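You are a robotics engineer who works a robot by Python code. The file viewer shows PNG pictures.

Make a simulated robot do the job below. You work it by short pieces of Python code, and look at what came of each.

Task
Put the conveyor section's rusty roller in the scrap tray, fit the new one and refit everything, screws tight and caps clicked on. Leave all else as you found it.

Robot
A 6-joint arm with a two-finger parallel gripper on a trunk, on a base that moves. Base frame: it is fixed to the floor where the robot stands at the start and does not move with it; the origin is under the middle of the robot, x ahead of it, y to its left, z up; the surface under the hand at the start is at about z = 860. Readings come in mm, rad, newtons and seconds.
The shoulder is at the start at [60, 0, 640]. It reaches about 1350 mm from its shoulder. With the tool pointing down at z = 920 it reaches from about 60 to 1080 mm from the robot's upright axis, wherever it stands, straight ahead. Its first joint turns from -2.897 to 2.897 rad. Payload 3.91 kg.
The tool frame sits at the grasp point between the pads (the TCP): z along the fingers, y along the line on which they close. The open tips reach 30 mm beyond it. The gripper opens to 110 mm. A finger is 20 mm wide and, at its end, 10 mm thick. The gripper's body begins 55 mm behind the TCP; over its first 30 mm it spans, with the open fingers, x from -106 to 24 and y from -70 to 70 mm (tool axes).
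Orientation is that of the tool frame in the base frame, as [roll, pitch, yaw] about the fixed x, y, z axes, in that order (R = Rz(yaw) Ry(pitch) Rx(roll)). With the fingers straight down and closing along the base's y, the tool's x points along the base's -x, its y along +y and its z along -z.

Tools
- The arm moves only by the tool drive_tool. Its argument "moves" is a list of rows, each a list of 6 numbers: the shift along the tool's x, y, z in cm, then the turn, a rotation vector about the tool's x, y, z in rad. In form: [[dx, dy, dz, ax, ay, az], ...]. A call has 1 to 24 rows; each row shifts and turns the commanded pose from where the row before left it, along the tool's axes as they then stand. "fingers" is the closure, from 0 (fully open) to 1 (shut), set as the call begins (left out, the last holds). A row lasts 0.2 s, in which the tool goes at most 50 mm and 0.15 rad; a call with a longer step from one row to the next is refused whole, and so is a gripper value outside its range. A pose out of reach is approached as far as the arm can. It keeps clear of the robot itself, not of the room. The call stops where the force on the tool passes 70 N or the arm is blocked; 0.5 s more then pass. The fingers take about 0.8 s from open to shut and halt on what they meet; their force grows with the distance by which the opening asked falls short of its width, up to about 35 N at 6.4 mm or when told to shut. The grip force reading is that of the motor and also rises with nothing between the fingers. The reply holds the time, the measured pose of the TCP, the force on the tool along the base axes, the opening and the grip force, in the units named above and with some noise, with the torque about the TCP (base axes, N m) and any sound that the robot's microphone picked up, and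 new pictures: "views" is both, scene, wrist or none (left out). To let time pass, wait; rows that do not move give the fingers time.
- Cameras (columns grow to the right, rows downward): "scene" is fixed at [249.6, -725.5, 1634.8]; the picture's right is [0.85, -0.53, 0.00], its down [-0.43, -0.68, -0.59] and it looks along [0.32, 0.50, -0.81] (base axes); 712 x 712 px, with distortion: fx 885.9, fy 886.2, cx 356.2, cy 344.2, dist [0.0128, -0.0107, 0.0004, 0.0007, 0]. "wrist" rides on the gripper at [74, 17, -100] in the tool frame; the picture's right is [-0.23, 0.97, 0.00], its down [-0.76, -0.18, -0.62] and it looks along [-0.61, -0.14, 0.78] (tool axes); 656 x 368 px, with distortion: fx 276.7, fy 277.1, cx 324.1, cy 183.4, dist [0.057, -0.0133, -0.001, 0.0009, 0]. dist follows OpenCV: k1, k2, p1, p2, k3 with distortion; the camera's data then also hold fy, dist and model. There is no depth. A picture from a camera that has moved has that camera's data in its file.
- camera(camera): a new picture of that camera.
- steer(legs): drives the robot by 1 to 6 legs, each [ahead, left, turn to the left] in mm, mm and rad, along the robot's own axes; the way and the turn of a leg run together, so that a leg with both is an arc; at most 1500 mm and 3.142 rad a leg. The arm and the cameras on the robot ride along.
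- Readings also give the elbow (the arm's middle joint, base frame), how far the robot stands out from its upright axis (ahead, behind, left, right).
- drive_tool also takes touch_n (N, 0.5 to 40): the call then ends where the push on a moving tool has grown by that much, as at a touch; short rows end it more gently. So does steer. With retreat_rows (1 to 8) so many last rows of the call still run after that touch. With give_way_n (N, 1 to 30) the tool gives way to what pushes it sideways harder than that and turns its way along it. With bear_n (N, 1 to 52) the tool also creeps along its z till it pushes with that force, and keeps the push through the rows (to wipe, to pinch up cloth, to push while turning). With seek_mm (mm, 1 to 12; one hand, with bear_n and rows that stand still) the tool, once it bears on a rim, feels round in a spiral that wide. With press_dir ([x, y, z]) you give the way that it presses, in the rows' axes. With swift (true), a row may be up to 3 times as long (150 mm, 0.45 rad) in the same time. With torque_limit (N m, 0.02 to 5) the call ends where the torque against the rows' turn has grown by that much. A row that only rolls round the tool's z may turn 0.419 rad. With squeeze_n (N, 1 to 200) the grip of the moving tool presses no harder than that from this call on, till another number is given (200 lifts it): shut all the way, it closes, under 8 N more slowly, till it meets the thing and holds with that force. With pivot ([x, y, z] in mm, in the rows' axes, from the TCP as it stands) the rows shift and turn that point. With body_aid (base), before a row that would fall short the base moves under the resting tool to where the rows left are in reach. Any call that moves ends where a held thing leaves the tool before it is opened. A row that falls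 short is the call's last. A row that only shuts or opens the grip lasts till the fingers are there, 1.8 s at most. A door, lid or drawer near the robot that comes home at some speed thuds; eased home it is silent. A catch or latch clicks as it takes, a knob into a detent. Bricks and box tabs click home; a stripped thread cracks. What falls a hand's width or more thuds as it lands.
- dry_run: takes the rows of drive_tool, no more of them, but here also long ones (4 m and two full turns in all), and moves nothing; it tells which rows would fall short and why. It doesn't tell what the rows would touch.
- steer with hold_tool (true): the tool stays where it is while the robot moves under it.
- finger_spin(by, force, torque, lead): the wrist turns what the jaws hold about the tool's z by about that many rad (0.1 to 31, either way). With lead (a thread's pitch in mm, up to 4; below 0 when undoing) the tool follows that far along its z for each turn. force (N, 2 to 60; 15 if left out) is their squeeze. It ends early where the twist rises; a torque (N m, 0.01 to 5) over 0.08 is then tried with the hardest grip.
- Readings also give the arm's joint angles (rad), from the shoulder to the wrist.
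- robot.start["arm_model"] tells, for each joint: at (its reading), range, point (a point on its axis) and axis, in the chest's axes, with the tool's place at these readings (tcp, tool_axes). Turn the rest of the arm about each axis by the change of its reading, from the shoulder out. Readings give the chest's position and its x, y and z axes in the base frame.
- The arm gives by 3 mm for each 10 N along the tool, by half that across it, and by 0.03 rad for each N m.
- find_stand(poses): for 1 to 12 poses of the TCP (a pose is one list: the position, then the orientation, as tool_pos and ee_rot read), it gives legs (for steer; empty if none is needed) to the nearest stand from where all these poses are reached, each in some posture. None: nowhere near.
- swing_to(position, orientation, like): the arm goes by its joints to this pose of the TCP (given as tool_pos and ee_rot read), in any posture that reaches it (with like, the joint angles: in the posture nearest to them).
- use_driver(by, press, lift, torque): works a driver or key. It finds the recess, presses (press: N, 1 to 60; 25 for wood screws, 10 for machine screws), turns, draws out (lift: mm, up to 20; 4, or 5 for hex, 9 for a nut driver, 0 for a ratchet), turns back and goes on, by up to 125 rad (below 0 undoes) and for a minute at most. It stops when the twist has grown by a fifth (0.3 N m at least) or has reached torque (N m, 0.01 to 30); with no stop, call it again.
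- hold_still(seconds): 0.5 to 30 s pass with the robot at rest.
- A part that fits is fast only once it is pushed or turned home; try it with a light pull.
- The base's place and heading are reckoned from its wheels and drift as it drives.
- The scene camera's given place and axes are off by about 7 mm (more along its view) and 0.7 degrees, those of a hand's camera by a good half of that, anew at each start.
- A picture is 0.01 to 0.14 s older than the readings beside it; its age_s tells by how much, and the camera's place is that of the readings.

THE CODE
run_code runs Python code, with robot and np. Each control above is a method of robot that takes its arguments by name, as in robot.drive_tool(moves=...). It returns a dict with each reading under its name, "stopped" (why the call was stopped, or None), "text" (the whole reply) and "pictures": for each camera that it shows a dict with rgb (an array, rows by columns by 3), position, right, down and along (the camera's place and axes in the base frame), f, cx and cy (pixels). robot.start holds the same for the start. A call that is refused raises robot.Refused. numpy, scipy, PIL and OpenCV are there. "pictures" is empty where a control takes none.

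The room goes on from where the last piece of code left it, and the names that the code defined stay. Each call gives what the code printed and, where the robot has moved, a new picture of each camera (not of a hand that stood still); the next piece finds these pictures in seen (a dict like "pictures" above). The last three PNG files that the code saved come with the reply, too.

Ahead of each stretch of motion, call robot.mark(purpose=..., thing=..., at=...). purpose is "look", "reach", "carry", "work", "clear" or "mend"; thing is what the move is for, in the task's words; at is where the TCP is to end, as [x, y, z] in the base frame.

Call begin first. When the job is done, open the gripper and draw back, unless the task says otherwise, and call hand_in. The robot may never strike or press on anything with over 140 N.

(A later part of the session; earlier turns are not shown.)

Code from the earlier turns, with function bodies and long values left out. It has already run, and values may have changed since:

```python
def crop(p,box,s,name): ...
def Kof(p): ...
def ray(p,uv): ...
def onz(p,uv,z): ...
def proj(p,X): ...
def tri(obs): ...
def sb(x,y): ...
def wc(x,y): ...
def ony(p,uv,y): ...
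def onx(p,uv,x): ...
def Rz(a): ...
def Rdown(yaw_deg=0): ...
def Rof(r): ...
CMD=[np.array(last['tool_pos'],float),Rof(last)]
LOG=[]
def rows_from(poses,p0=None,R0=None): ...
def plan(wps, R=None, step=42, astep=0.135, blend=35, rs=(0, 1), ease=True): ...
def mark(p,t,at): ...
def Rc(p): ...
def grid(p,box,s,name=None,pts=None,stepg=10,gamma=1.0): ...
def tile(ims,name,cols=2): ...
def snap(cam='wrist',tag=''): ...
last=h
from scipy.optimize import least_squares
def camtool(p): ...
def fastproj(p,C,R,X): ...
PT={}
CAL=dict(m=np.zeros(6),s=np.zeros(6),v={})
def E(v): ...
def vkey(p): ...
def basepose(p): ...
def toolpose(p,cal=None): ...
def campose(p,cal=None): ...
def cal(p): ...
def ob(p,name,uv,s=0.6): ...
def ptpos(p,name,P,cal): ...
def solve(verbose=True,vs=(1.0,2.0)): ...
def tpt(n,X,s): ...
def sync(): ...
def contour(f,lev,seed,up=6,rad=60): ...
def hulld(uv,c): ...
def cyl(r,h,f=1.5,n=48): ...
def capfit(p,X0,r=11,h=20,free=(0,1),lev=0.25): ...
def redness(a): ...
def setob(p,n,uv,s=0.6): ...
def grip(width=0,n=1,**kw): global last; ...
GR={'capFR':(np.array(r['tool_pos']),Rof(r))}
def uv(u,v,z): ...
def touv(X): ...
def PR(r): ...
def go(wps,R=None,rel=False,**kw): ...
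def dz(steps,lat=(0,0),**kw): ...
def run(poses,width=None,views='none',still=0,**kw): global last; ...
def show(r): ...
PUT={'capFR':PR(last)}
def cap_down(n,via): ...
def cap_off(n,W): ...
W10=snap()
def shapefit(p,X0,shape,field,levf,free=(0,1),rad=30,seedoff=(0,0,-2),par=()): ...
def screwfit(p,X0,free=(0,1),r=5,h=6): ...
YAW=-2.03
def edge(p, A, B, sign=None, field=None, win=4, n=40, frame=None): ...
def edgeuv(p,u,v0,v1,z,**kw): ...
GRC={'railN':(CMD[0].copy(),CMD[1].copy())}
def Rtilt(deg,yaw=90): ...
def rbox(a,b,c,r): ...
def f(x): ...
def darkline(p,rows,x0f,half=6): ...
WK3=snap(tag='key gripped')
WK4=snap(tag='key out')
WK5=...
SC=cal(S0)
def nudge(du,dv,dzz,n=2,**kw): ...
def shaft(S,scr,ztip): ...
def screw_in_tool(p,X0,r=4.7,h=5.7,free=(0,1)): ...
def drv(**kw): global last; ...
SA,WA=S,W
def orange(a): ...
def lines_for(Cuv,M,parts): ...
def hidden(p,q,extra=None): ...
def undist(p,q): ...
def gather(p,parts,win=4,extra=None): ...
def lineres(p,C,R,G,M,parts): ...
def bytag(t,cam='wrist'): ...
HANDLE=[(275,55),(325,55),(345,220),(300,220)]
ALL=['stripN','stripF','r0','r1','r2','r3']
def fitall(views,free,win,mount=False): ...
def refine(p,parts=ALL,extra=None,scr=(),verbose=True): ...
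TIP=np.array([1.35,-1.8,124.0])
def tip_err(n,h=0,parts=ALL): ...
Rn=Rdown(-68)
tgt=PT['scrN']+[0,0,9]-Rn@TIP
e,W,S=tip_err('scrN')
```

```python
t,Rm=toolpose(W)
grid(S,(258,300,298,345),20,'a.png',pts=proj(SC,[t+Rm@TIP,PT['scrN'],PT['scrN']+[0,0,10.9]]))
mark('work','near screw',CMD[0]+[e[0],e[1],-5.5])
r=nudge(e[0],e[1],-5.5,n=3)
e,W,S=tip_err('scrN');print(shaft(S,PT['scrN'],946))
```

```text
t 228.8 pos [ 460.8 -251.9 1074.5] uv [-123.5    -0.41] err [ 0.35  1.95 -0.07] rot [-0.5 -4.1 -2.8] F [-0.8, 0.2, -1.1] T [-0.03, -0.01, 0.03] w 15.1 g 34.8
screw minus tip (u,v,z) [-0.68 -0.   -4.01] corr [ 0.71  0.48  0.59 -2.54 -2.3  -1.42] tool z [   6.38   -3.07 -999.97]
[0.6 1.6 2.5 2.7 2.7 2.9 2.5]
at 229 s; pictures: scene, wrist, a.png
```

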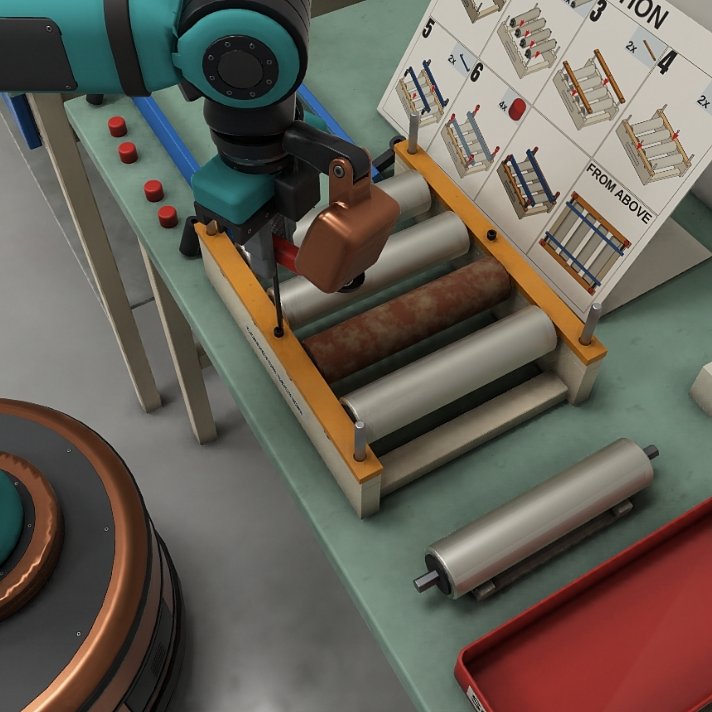

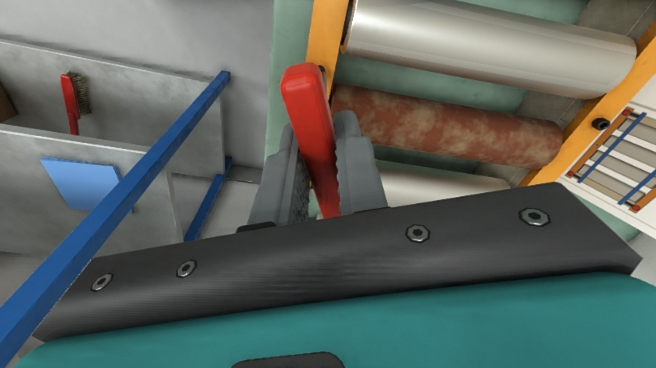

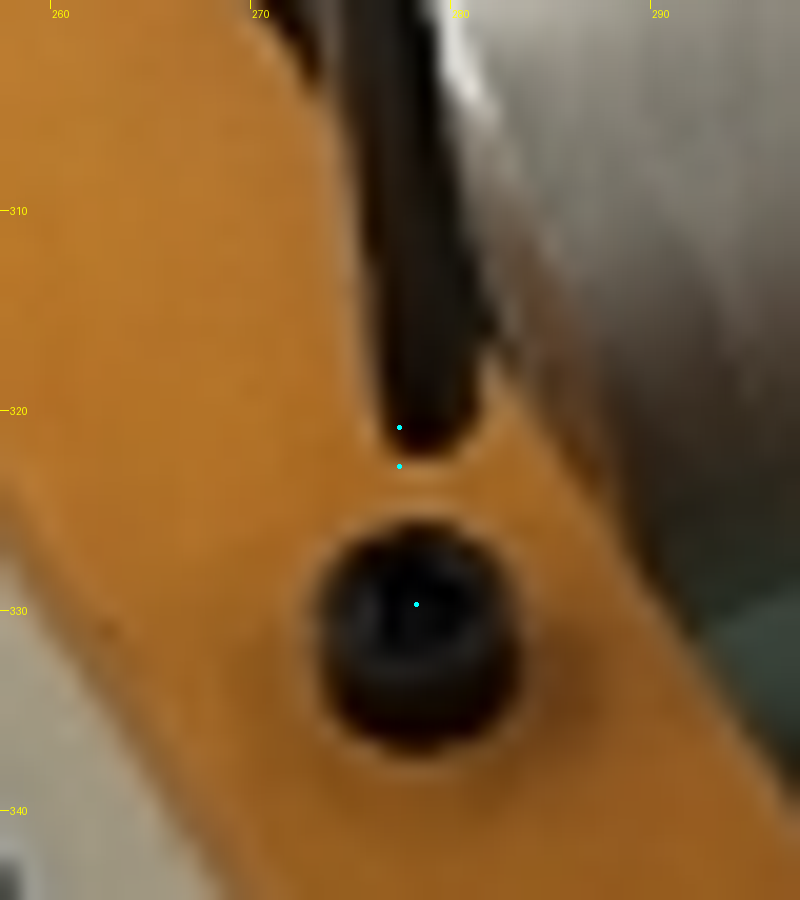

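```python
t,Rm=toolpose(W)
def handle_in_tool(p):
    q=dict(p);q['tp']=np.zeros(3)+1e-3*p['id'];q['tR']=np.eye(3);C,R=campose(q)
    c=contour(redness(p['rgb']),0.12,(303,100),rad=140);c=c[(c[:,1]<118)]
    def f(x): return np.r_[hulld(fastproj(p,C,R,np.array([x[0],x[1],10+x[2]])+rbox(79.4,15.3,20,4.5)),c),x[2]*0.3]
    s=least_squares(f,[0,0,0],loss='soft_l1',f_scale=.3);return s.x,np.std(s.fun)
for p in (WK3,WK5,WA,W): print(handle_in_tool(p))
tile([grid(S,(258,300,298,345),16,pts=proj(SC,[t+Rm@TIP,PT['scrN'],PT['scrN']+[0,0,4],PT['scrN']+[0,0,20]])),grid(WK5,(270,55,330,125),10),grid(W,(270,55,330,125),10)],'a.png',cols=3)
print(proj(SC,PT['scrN']+[1,0,0])-proj(SC,PT['scrN']),proj(SC,PT['scrN']+[0,1,0])-proj(SC,PT['scrN']),proj(SC,PT['scrN']+[0,0,1])-proj(SC,PT['scrN']))
```

```text
(array([-0.15, -0.07, -1.29]), np.float64(0.19410962408145735))
(array([ 0.3 ,  0.23, -2.86]), np.float64(0.44832348662853133))
(array([  3.02,   1.02, -13.3 ]), np.float64(2.793665722783405))
(array([  23.27,   12.15, -103.23]), np.float64(12.405247973486096))
[ 0.91 -0.44] [-0.51 -0.7 ] [-0.07 -0.62]
at 229 s; pictures: a.png
```

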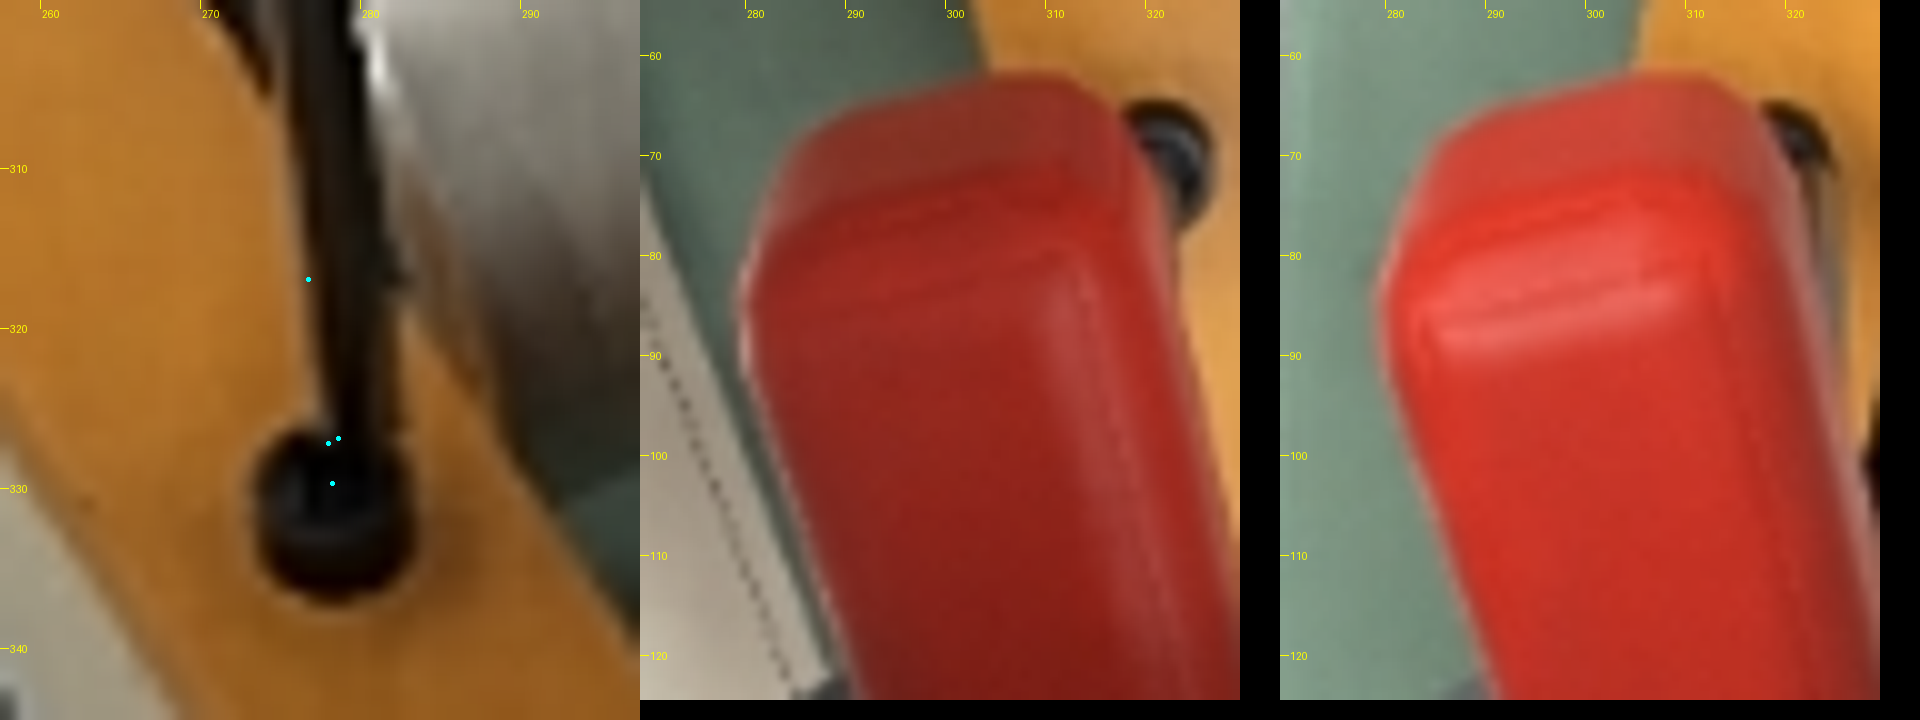

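```python
TIP=np.array([0.4,-0.5,124.0])
e,W,S=tip_err('scrN')
r=nudge(e[0],e[1],0.3,n=2)
e,W,S=tip_err('scrN');print(shaft(S,PT['scrN'],946))
t,Rm=toolpose(W)
grid(S,(258,300,298,345),16,'a.png',pts=proj(SC,[t+Rm@TIP,PT['scrN'],PT['scrN']+[0,0,4],PT['scrN']+[0,0,20]]))
if np.hypot(e[0],e[1])<1.0:
    r=drv(by=-6,press=10,lift=5)
    S=snap('scene');W=snap()
    grid(S,(258,300,298,345),16,'b.png')
```

```text
screw minus tip (u,v,z) [-2.25  0.33 -4.03] corr [ 0.7   0.49  0.6  -2.57 -2.31 -1.42] tool z [   6.38   -3.1  -999.97]
t 229.3 pos [ 459.  -252.2 1074.6] uv [-125.29   -0.78] err [ 0.79  1.23 -0.27] rot [-0.1 -5.  -2.8] F [0.2, -0.1, 0.1] T [-0.01, 0.0, -0.01] w 15.1 g 35.1
screw minus tip (u,v,z) [ 0.    0.27 -3.78] corr [ 0.23  0.88  0.25 -2.53 -1.58 -1.62] tool z [   6.58   -2.69 -999.97]
[-0.1  0.8  0.8  1.3  1.8  1.2  0.2]
t 279.6 pos [ 460.  -251.7 1071.4] uv [-124.3    -0.24] err [0. 0. 0.] rot [0. 0. 0.] F [0.1, -0.4, -0.2] T [0.0, -0.02, -0.03] w 15.1 g 35.1
   > turned: -5.969
tip [-124.38   -0.22  947.4 ] tool z [  -1.48    5.28 -999.98] yaw 48.84996069455456 [0.564, -0.208, 0.0, 1.773, 0.005, 1.576, -1.419]
at 280 s; pictures: scene, wrist, a.png, b.png
```

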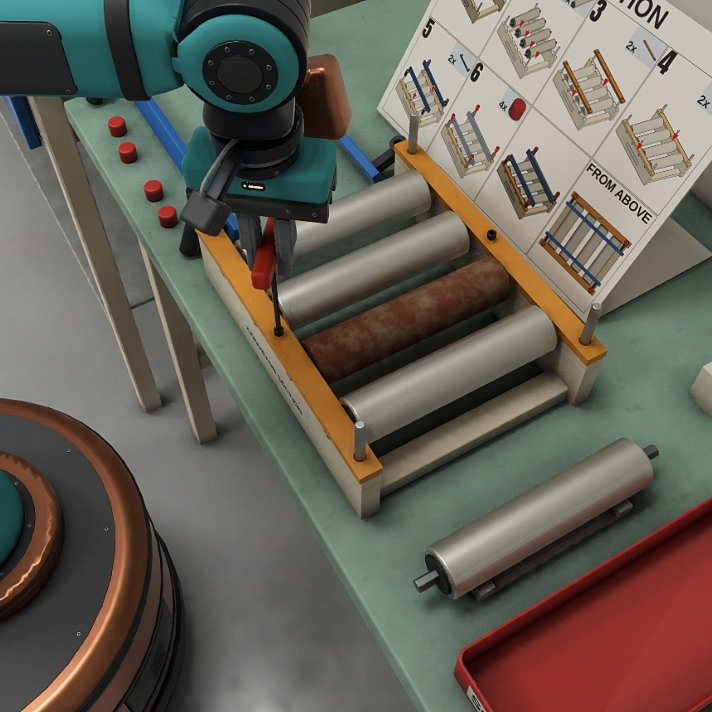

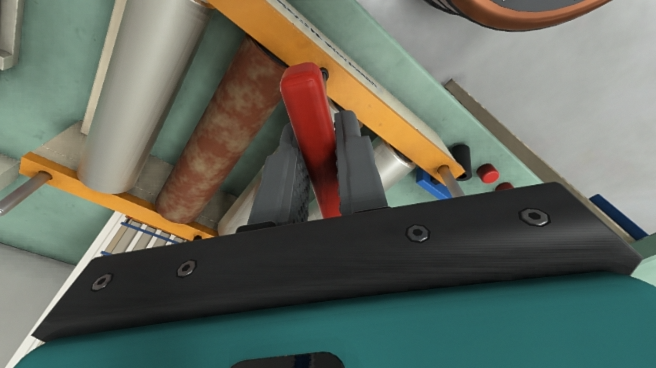

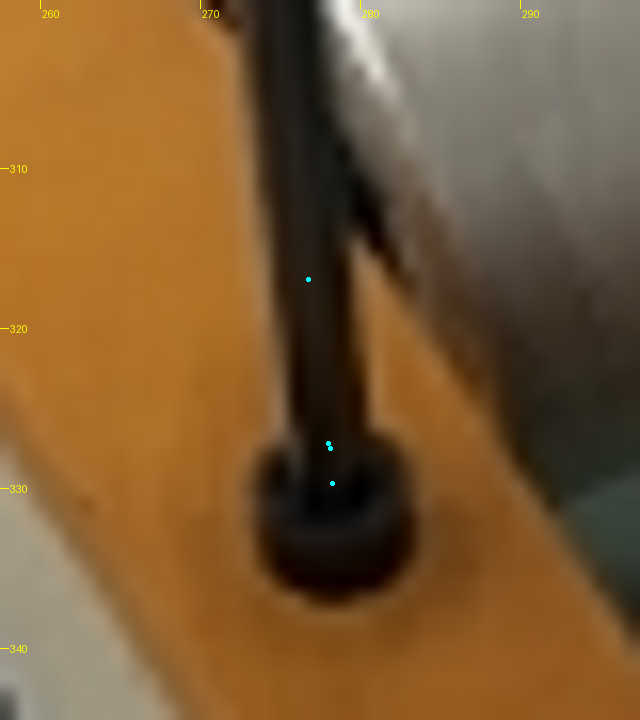

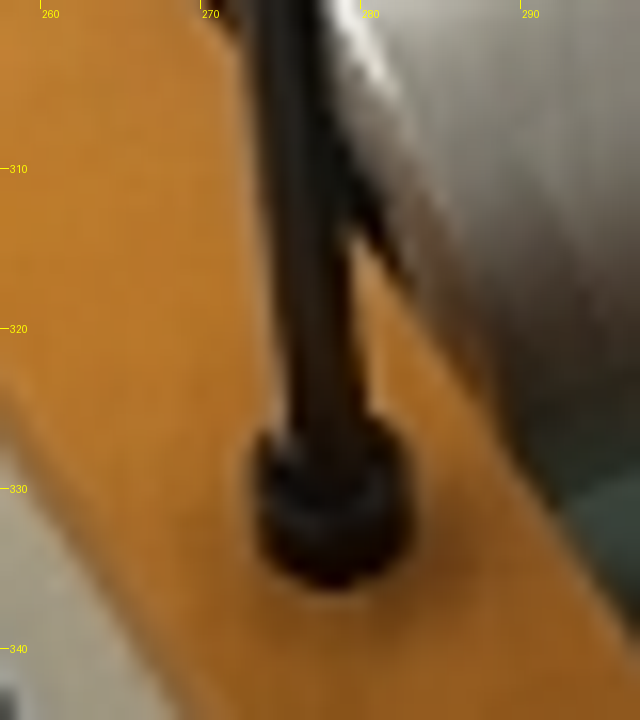

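```python
HOLE=np.array([819.3,-503.7,908.]);Rk=Rdown(88.1)
tgt=HOLE+[0,0,10]-Rk@TIP
mark('carry','hex key',GR['key'][0])
r=go([CMD[0]+[0,0,60],[690,-420,1145],[tgt[0],tgt[1],1120],tgt],Rk,blend=45,step=44,rs=(0.15,0.8))
WH=snap(tag='key over hole')
tile([grid(p,(275,20,365,130),7) for p in (WK4,WH)],'a.png')
print(WK4['tp'])
```

```text
t 282.9 pos [ 816.5 -504.5 1044.9] uv [ 240.93 -240.25] err [-2.31 -1.22  2.9 ] rot [ 5.8 -4.8 -4.1] F [0.6, 0.4, -0.3] T [-0.04, 0.0, 0.01] w 15.1 g 35.0
[ 815.9 -500.6 1040.1]
at 283 s; pictures: scene, wrist, a.png
```

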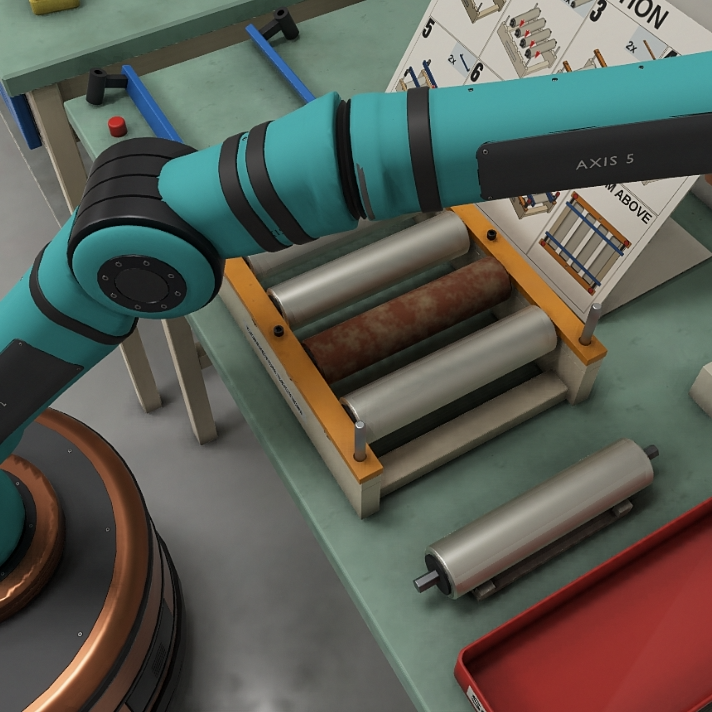

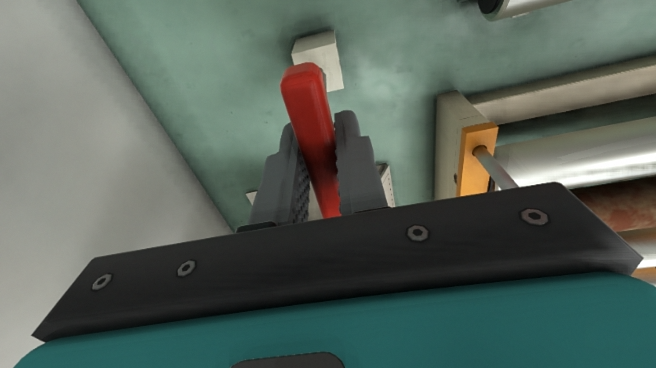

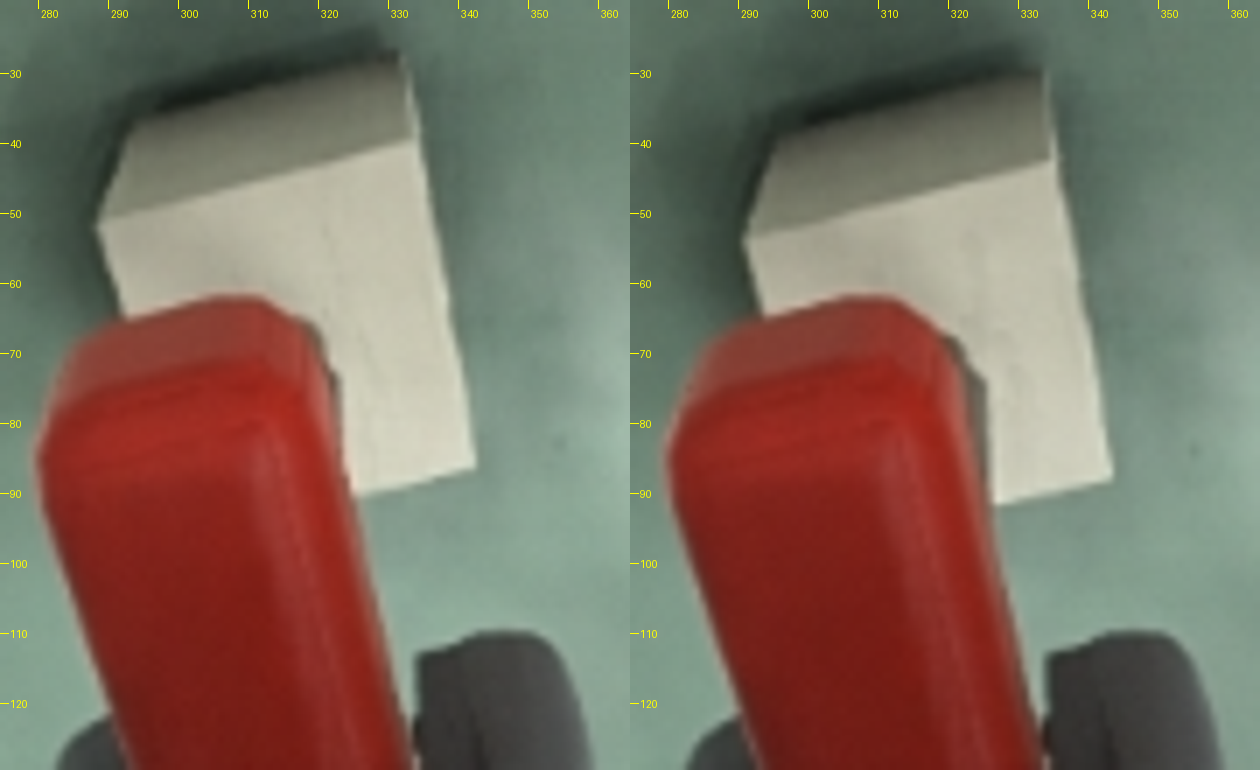

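```python
TIP=np.array([0.4,-0.2,124.0])
C=cal(WH);P=[onz(C,q,908) for q in [(290.7,53.6),(335.5,42.1),(343.6,88)]];cen=(P[0]+P[2])/2
print(P,cen,np.linalg.norm(P[0]-P[1]),np.linalg.norm(P[1]-P[2]))
t,Rm=toolpose(WH);e=cen-(t+Rm@TIP);print(e)
p=CMD[0].copy();R=CMD[1].copy()
r=run([(p+[e[0]*k,e[1]*k,z],R) for k,z in((.6,-3),(1,-6),(1,-8.5))])
WH2=snap();grid(WH2,(275,20,365,130),8,'a.png')
```

```text
[array([ 838.07, -522.4 ,  908.  ]), array([ 802.06, -521.1 ,  908.  ]), array([ 803.51, -485.34,  908.  ])] [ 820.79 -503.87  908.  ] 36.03496530144183 35.79819699375987
[  3.51   0.32 -12.9 ]
t 283.8 pos [ 820.6 -504.7 1035. ] uv [ 245.03 -240.31] err [-1.72 -1.73  1.5 ] rot [ 5.8 -4.8 -4.1] F [-0.9, -0.6, -1.1] T [0.0, 0.0, -0.02] w 15.1 g 35.0
at 284 s; pictures: scene, wrist, a.png
```

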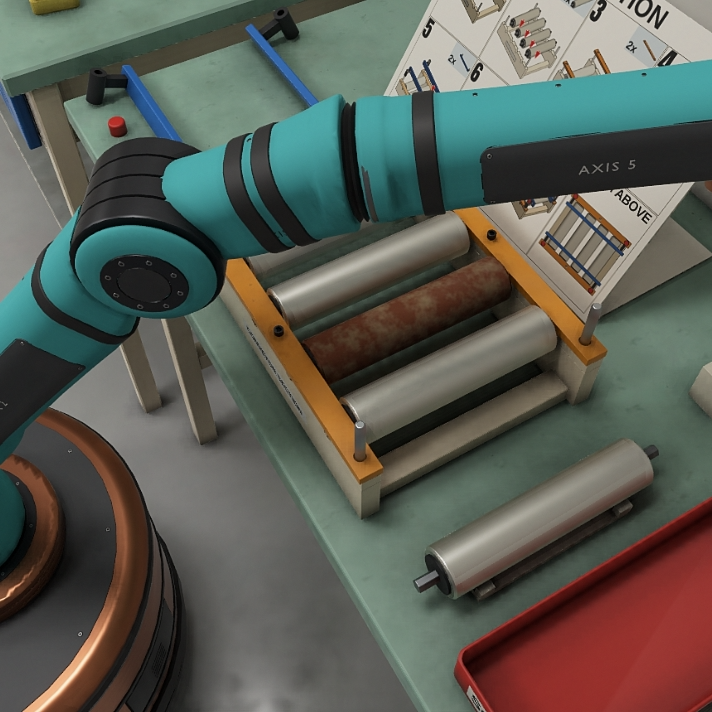

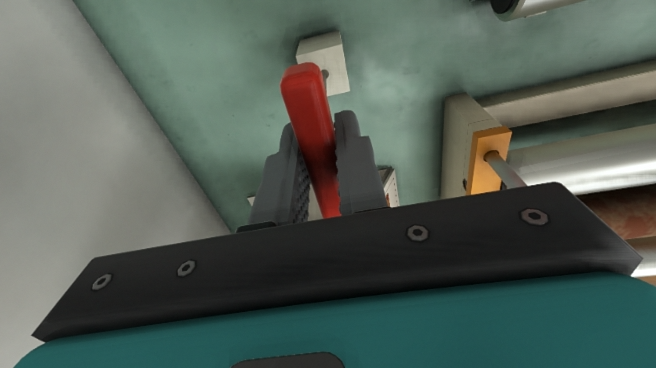

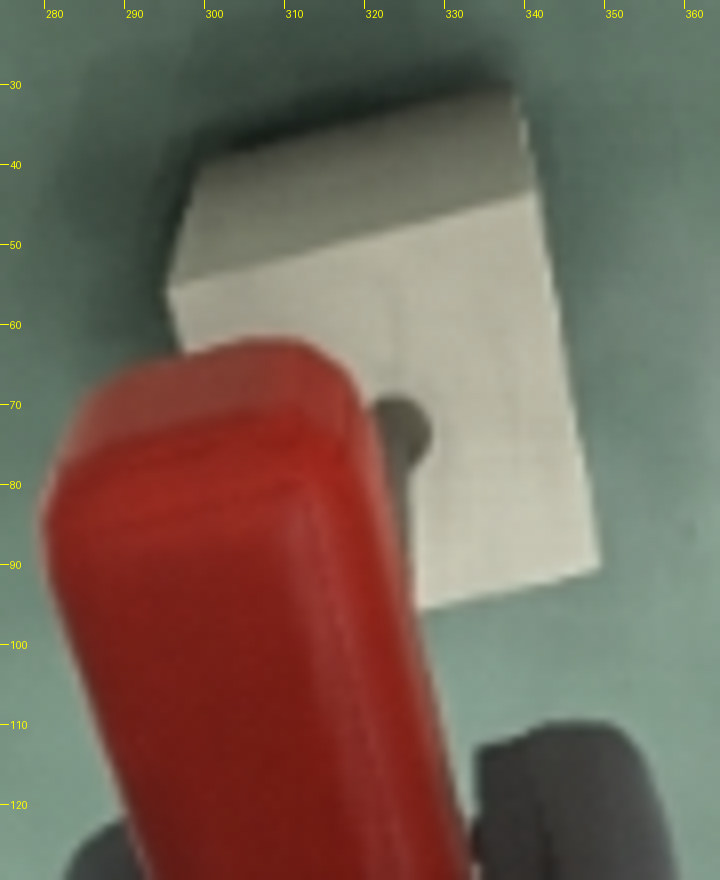

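```python
C=cal(WH2);t,Rm=toolpose(WH2);e=onz(C,(323.5,73.8),908)-(t+Rm@TIP);print(e)
r=dz([-1,-1.5,-1.5,-2,-2]+[-5]*7+[-3,-2,-1.5,-1,-1,-1,-1,-1,-1],lat=e[:2],touch_n=4)
WH3=snap()
```

```text
[-1.08  0.19 -3.  ]
t 288.2 pos [ 820.2 -505.2  983.4] uv [ 244.65 -240.82] err [-1.04 -2.43  0.  ] rot [ 4.9 -3.8 -5.1] F [-1.0, -0.3, -0.7] T [-0.02, -0.01, 0.01] w 15.1 g 35.7
   > stopped in row 20: the force on the tool changed by as much as was asked; the commanded pose now lies on the row's line, as far along as the tool got
at 288 s; pictures: scene, wrist
```

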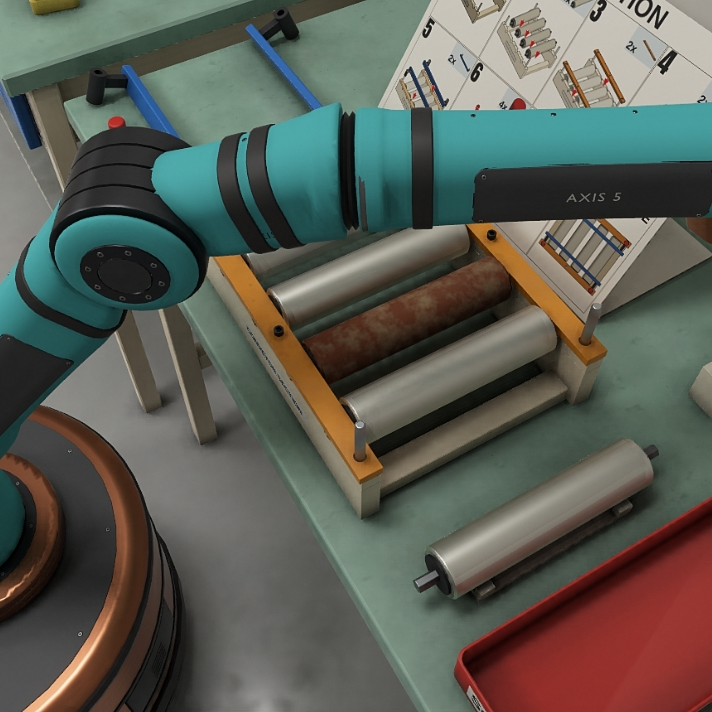

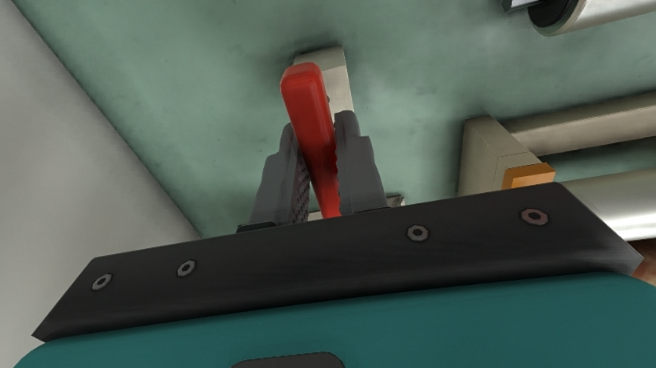

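```python
PUT['key']=PR(last)
mark('clear','hex key',CMD[0]+[0,0,50])
grip(32);WKput=snap(tag='key put')
s=PT['scrF']
mark('reach','far screw',[s[0],s[1],974])
r=go([CMD[0]+[0,0,85],[s[0],s[1],1060],[s[0],s[1],992]],Rdown(YAW+90),blend=40,step=44)
W=snap();S=snap('scene')
t,Rm=refine(W);print(touv(t))
print(screw_in_tool(W,PT['scrF']+[0,0,1.6]))
print(screwfit(S,PT['scrF']+[0,0,1.6],free=(0,1),r=4.72,h=5.6))
for y in (-128,-98,-68): print(ony(SC,(318,105),y)-W10['tp'],ony(SC,(290,118),y)-W10['tp'])
```

```text
t 288.8 pos [ 819.8 -503.4  982.9] uv [ 244.19 -239.04] err [-1.44 -0.63 -0.5 ] rot [ 7.9 -3.9 -6.1] F [0.5, 0.8, 0.5] T [-0.01, -0.01, -0.02] w 32.1 g 0.1
   > mean force: [-0.12, 0.1, 0.0]
t 291.7 pos [ 707.9 -259.8  994.1] uv [123.73   0.45] err [-1.02  0.64  2.1 ] rot [ 1.9 -2.7 -2.8] F [-0.2, -0.5, 0.1] T [-0.02, -0.02, -0.03] w 32.1 g 0.0
  refine [ 0.56 -0.66  0.59  0.16  1.66 -0.08] {'Fui': (14, -0.5), 'Fuo': (28, 0.1), 'r11': (41, -0.1), 'r20': (44, 0.0), 'r21': (39, 0.1), 'r30': (47, -0.1), 'r31': (4, 0.8)}
[124.31  -0.19 994.69]
(array([ 709.27, -260.17,  948.63]), array([-0.22, -0.76, 46.06]), 82, 0.3)
(array([ 709.07, -260.35,  948.63,    4.72,    5.6 ]), array([491.47, 232.7 ]), 0.18)
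[121.87 -29.8   34.18] [ 90.98 -29.8   32.25]
[138.56   0.2    6.47] [106.12   0.2    4.45]
[155.25  30.2  -21.24] [121.26  30.2  -23.35]
at 292 s; pictures: scene, wrist
```

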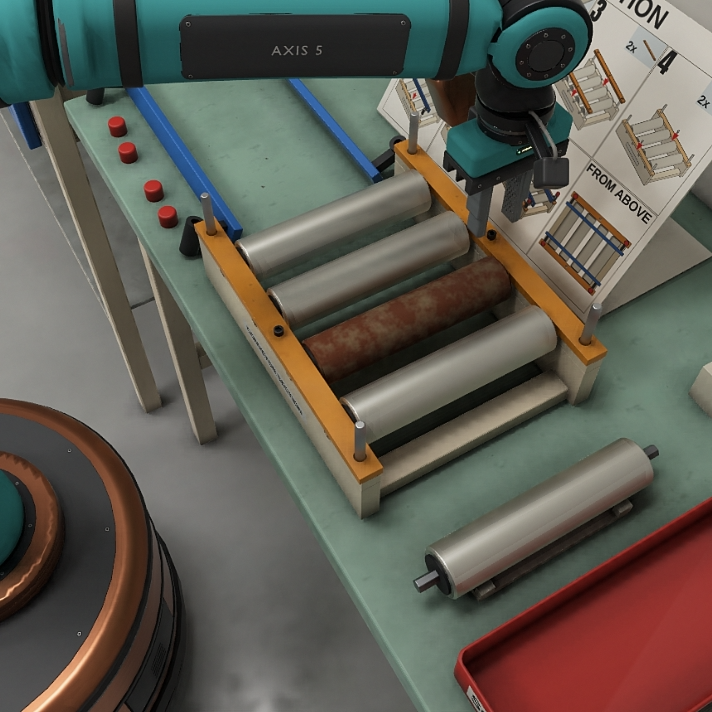

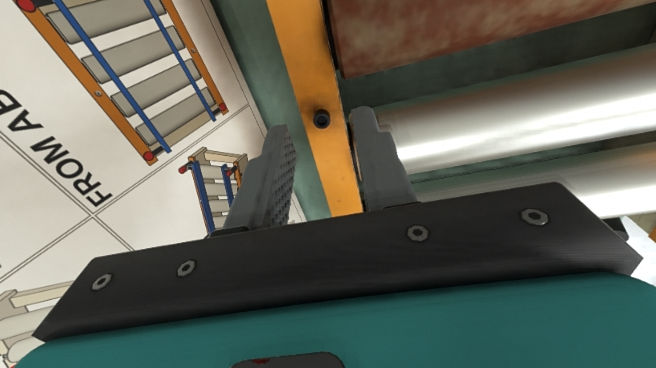

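```python
p=CMD[0].copy();R=CMD[1].copy();e=np.array([709.1,-260.3,973.7])-t
r=run([(p+[e[0],e[1],e[2]*k],R) for k in (.3,.6,.85,.95,1)],width=20,touch_n=5)
W=snap();S=snap('scene')
t,Rm=refine(W);print(touv(t))
print(screw_in_tool(W,PT['scrF']+[0,0,1.6]))
tile([grid(S,(455,190,535,270),9),grid(W,(280,90,360,170),9)],'a.png')
```

```text
t 293.0 pos [ 708.8 -262.6  971.8] uv [124.73  -2.32] err [-0.76 -2.32  0.79] rot [ 3.9 -2.7 -2.8] F [-0.2, -0.2, 1.1] T [-0.03, -0.02, 0.04] w 20.3 g 0.1
  refine [ 0.26  0.56  1.41  1.53  1.38 -0.42] {'Fui': (8, -0.4), 'Fuo': (15, 0.1), 'r11': (36, -0.1), 'r20': (42, 0.1), 'r21': (17, 0.2), 'r30': (15, -0.1)}
[124.96  -1.75 973.21]
(array([ 709.47, -259.78,  948.63]), array([-2.13, -0.29, 24.59]), 401, 7.5)
at 293 s; pictures: scene, wrist, a.png
```

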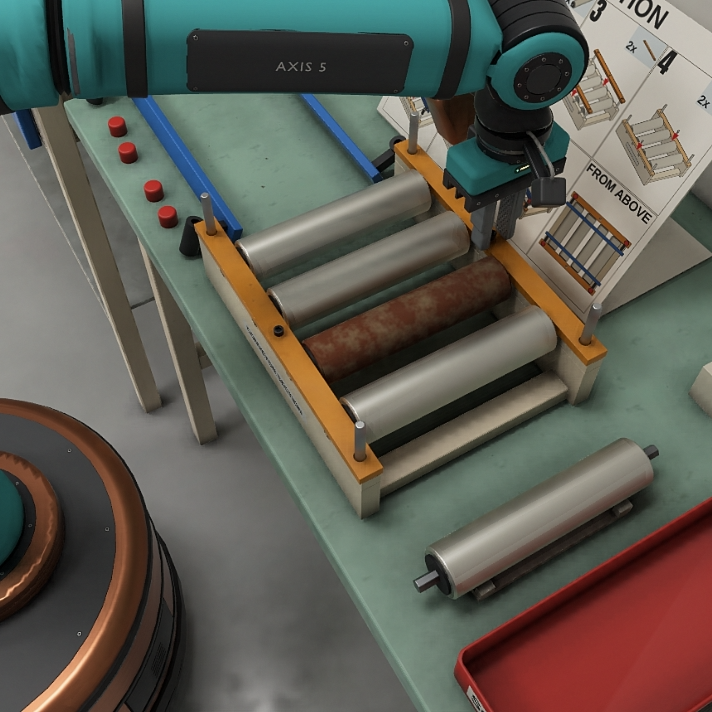

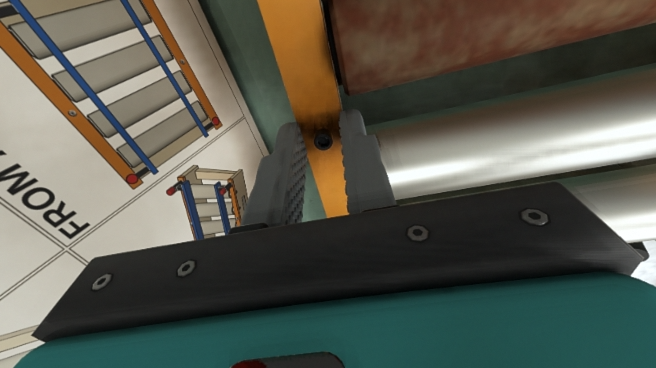

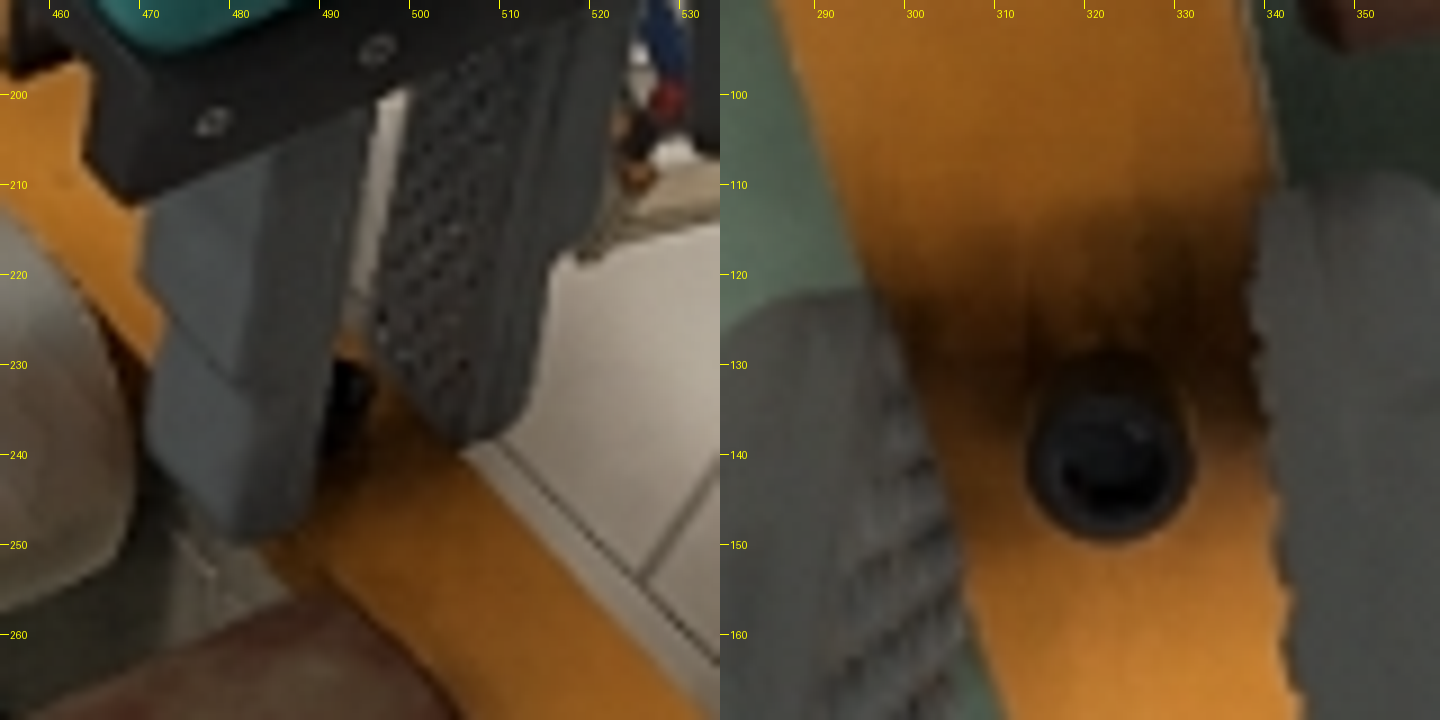

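```python
X=onz(cal(W),(323,141.5),948.6);print(touv(X),touv(t))
d=touv(X)-touv(t)
r=nudge(d[0],d[1],0.5,n=1)
def spin(**kw):
    global last
    r=robot.finger_spin(**kw);last=r;LOG.append(r);CMD[0],CMD[1]=PR(r);show(r)
    Rm=Rof(r);print('tool z',Rm[:,2]*1000,'yaw',np.degrees(np.arctan2(-Rm[1,0],-Rm[0,0])),r['joint angles']);return r
mark('work','far screw',CMD[0]+[0,0,5])
r=spin(by=-31,force=15,lead=-1.0)
W=snap();S=snap('scene')
tile([grid(S,(455,190,535,270),9),grid(W,(280,90,360,170),9)],'a.png')
```

```text
[124.85   0.12 948.6 ] [124.96  -1.75 973.21]
t 293.7 pos [ 708.2 -258.7  973.2] uv [123.99   1.56] err [-1.32 -0.3   1.69] rot [ 1.  -0.6 -2.8] F [0.9, -2.0, 4.8] T [-0.08, 0.08, 0.0] w 20.3 g 0.0
t 344.1 pos [ 708.7 -261.1  981.3] uv [124.57  -0.83] err [0. 0. 0.] rot [0. 0. 0.] F [-1.0, 0.5, 0.7] T [0.03, -0.01, 0.03] w 8.6 g 17.8
   > fingers rolled: -13.265
   > strokes: 5
   > stopped: it has come off its thread and is still held
tool z [   7.63    7.41 -999.94] yaw 128.7775731153044 [0.386, 0.169, 0.0, 1.536, 0.009, 1.428, -2.634]
at 344 s; pictures: scene, wrist, a.png
```

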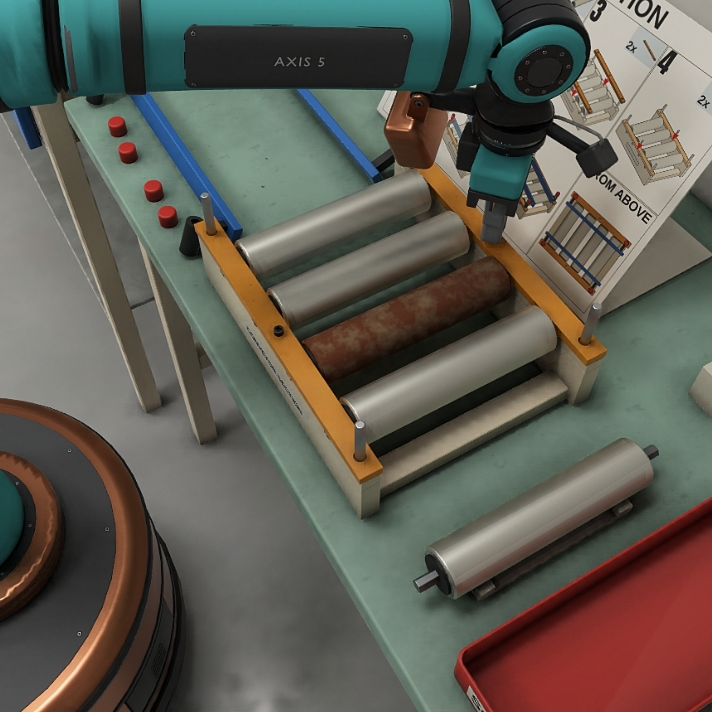

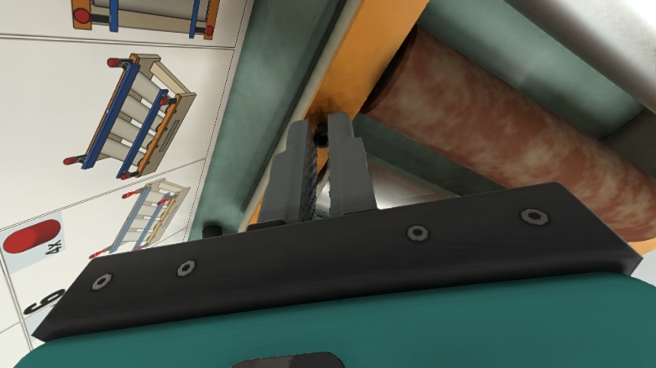

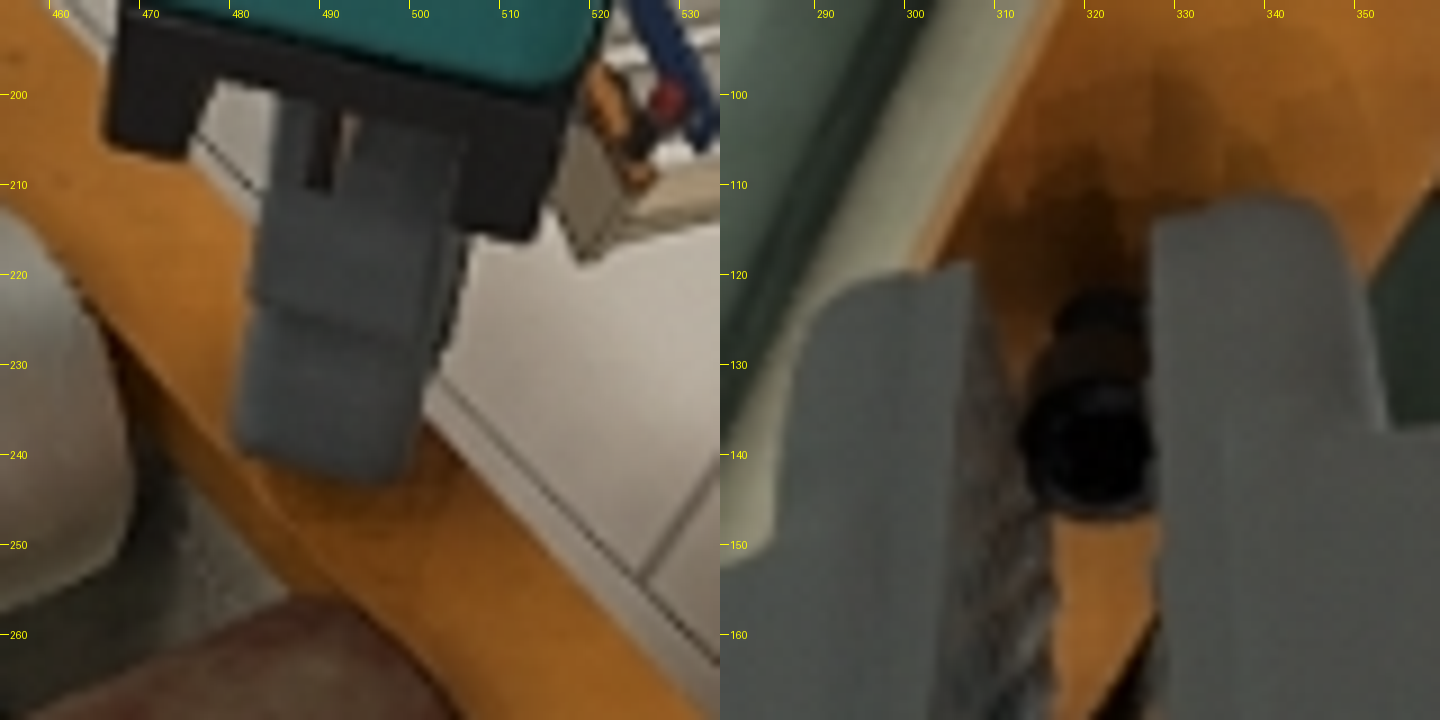

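```python
print('strip thickness',[ony(SC,q,PT['sNR'][1])[2] for q in ((359.3,479),(359.8,484.2))])
mark('reach','far orange strip',uv(124.8,0,965.5))
p=CMD[0].copy()
r=go([p+[0,0,-3]],Rdown(YAW+90),astep=0.145,ease=False)
r=grip(36,n=2)
W=snap();S=snap('scene')
t,Rm=refine(W);print(touv(t))
tile([grid(S,(455,190,535,270),9),grid(W,(280,90,360,170),9)],'a.png')
```

```text
strip thickness [np.float64(942.1339532996058), np.float64(931.8149082840773)]
t 345.6 pos [ 707.8 -260.   976.3] uv [123.63   0.24] err [-0.9  1.1 -2. ] rot [ 1.  -0.6 -0.8] F [3.5, -0.1, -0.3] T [-0.02, -0.1, -0.06] w 8.6 g 17.3
t 346.4 pos [ 708.5 -260.8  976.5] uv [124.36  -0.53] err [-0.2  0.3 -1.8] rot [ 0.9 -1.6 -1.8] F [0.0, 0.3, -0.5] T [0.03, 0.03, -0.01] w 35.7 g 0.1
   > mean force: [1.15, -0.41, -0.55]
  refine [-0.63 -0.19  0.92  2.95  3.29 -0.27] {'Fui': (24, -0.3), 'Fuo': (25, 0.2), 'r11': (38, -0.1), 'r20': (39, 0.1), 'r21': (34, 0.1), 'r30': (18, 0.0)}
[123.74  -0.75 977.42]
at 346 s; pictures: scene, wrist, a.png
```

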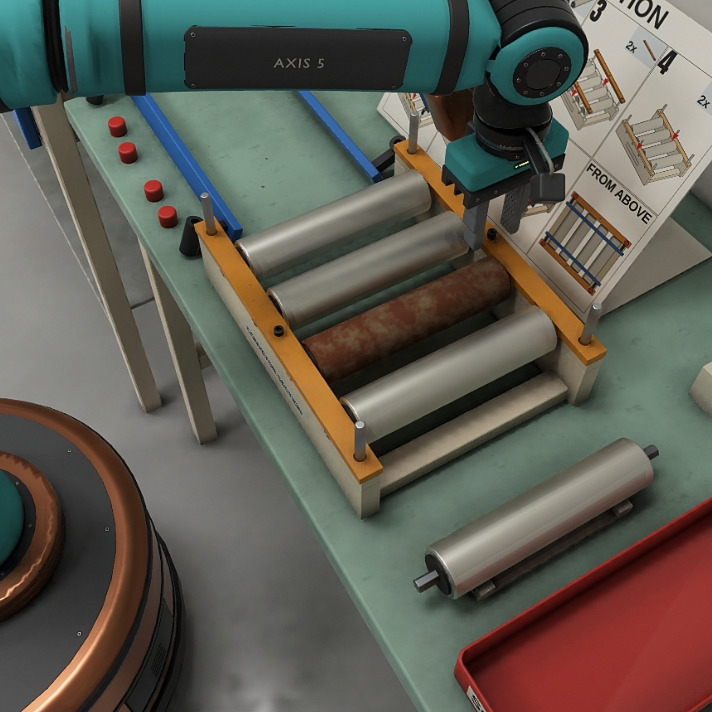

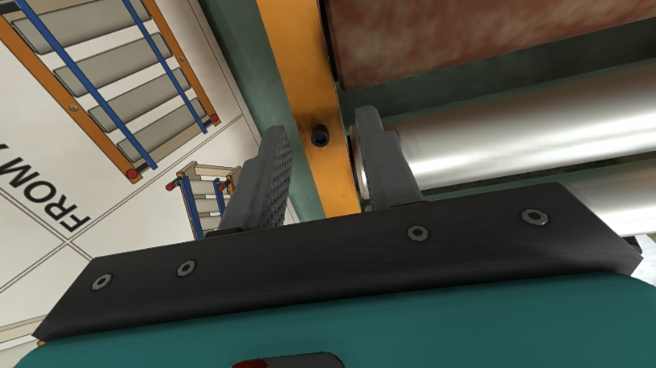

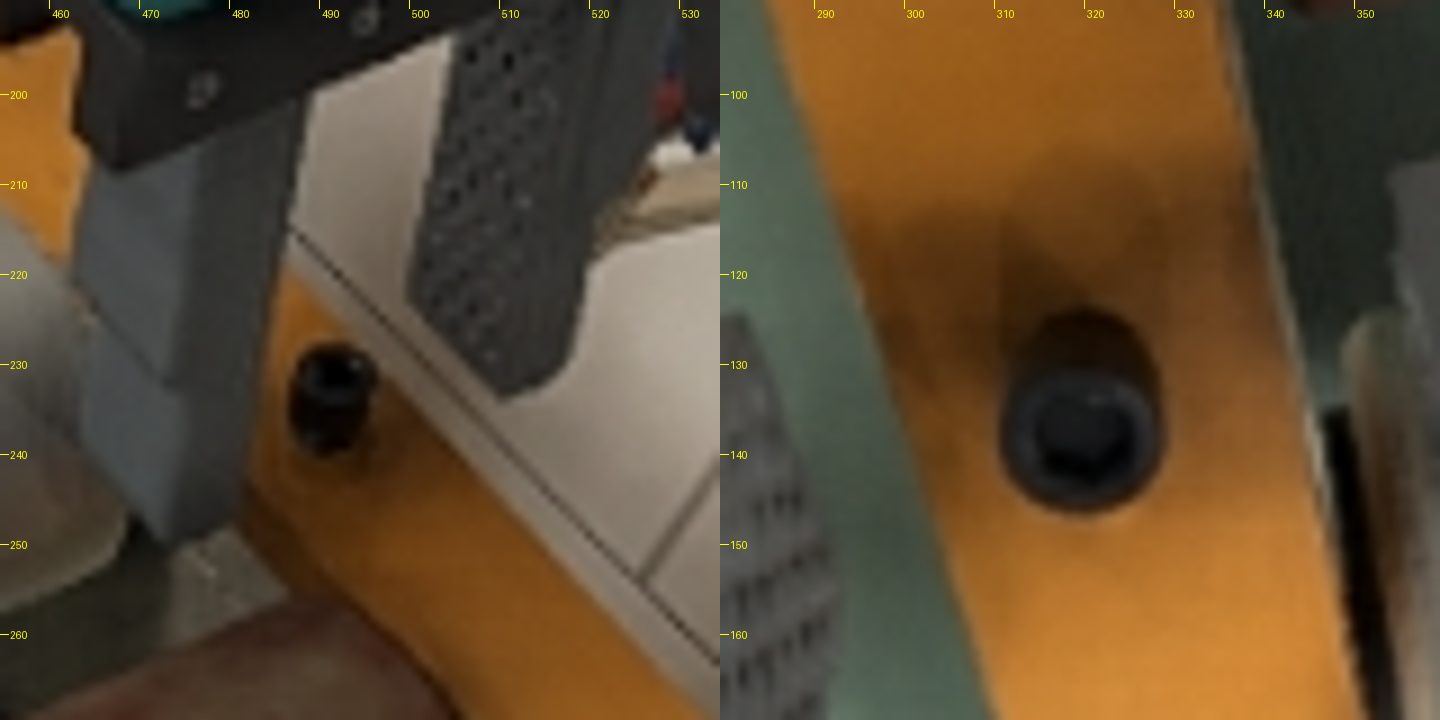

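```python
d=np.array([124.8,0,963.8])-touv(t)
p=CMD[0].copy();R=CMD[1].copy();e=Rz(np.radians(YAW))@d
r=run([(p+[e[0],e[1],e[2]*k],R) for k in (.3,.65,.9,1)],touch_n=5)
assert not r['stopped']
W=snap(tag='stripF around');t,Rm=refine(W);print(touv(t))
r=grip(0);GR['stripF']=PR(r);GRC['stripF']=(CMD[0].copy(),CMD[1].copy())
W=snap(tag='stripF gripped');snap('scene',tag='stripF gripped');t,Rm=refine(W,parts=['r0','r1','r2','r3','stripF']);print(touv(t))
assert 21<r['gripper_width']<26
mark('work','far orange strip',CMD[0]+[0,0,75])
lat=np.clip(np.array(r['ft_force'][:2])*0.3,-1.5,1.5)
r=dz([1.5,2.5,4],lat=lat,touch_n=12)
W=snap();S=snap('scene')
```

```text
t 347.7 pos [ 709.1 -259.9  963.5] uv [124.93   0.39] err [-0.68  0.49 -1.18] rot [ 3.  -0.7 -2.8] F [1.0, 0.4, -0.2] T [0.0, 0.01, 0.03] w 35.7 g 0.0
  refine [ 0.49 -0.61  0.35  1.83  2.55  0.87] {'Fui': (22, -0.3), 'Fuo': (23, 0.2), 'r11': (31, -0.1), 'r20': (37, 0.1), 'r21': (11, 0.2), 'r30': (13, -0.0)}
[125.44  -0.2  963.85]
t 348.3 pos [ 709.  -260.3  963.2] uv [124.84  -0.02] err [-0.78  0.09 -1.48] rot [-0.2 -5.6 -0.8] F [0.5, 0.2, 0.7] T [0.06, 0.02, 0.01] w 23.8 g 34.6
   > mean force: [0.14, 0.18, 0.16]
  refine [-0.23 -0.61  0.52  1.6   1.87 -0.62] {'Fui': (8, -0.2), 'Fuo': (15, 0.1), 'r11': (32, -0.1), 'r20': (39, 0.1), 'r21': (11, 0.1), 'r30': (13, -0.1)}
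[124.63  -0.63 963.72]
t 349.8 pos [ 708.5 -259.4  966.7] uv [124.31   0.87] err [-1.43  0.93  0.  ] rot [-6.1 -1.4 -2.8] F [-2.1, -2.8, -0.5] T [-0.16, -0.01, -0.11] w 23.8 g 35.2
   > stopped in row 3: the force on the tool changed by as much as was asked; the commanded pose now lies on the row's line, as far along as the tool got
at 350 s; pictures: scene, wrist
```

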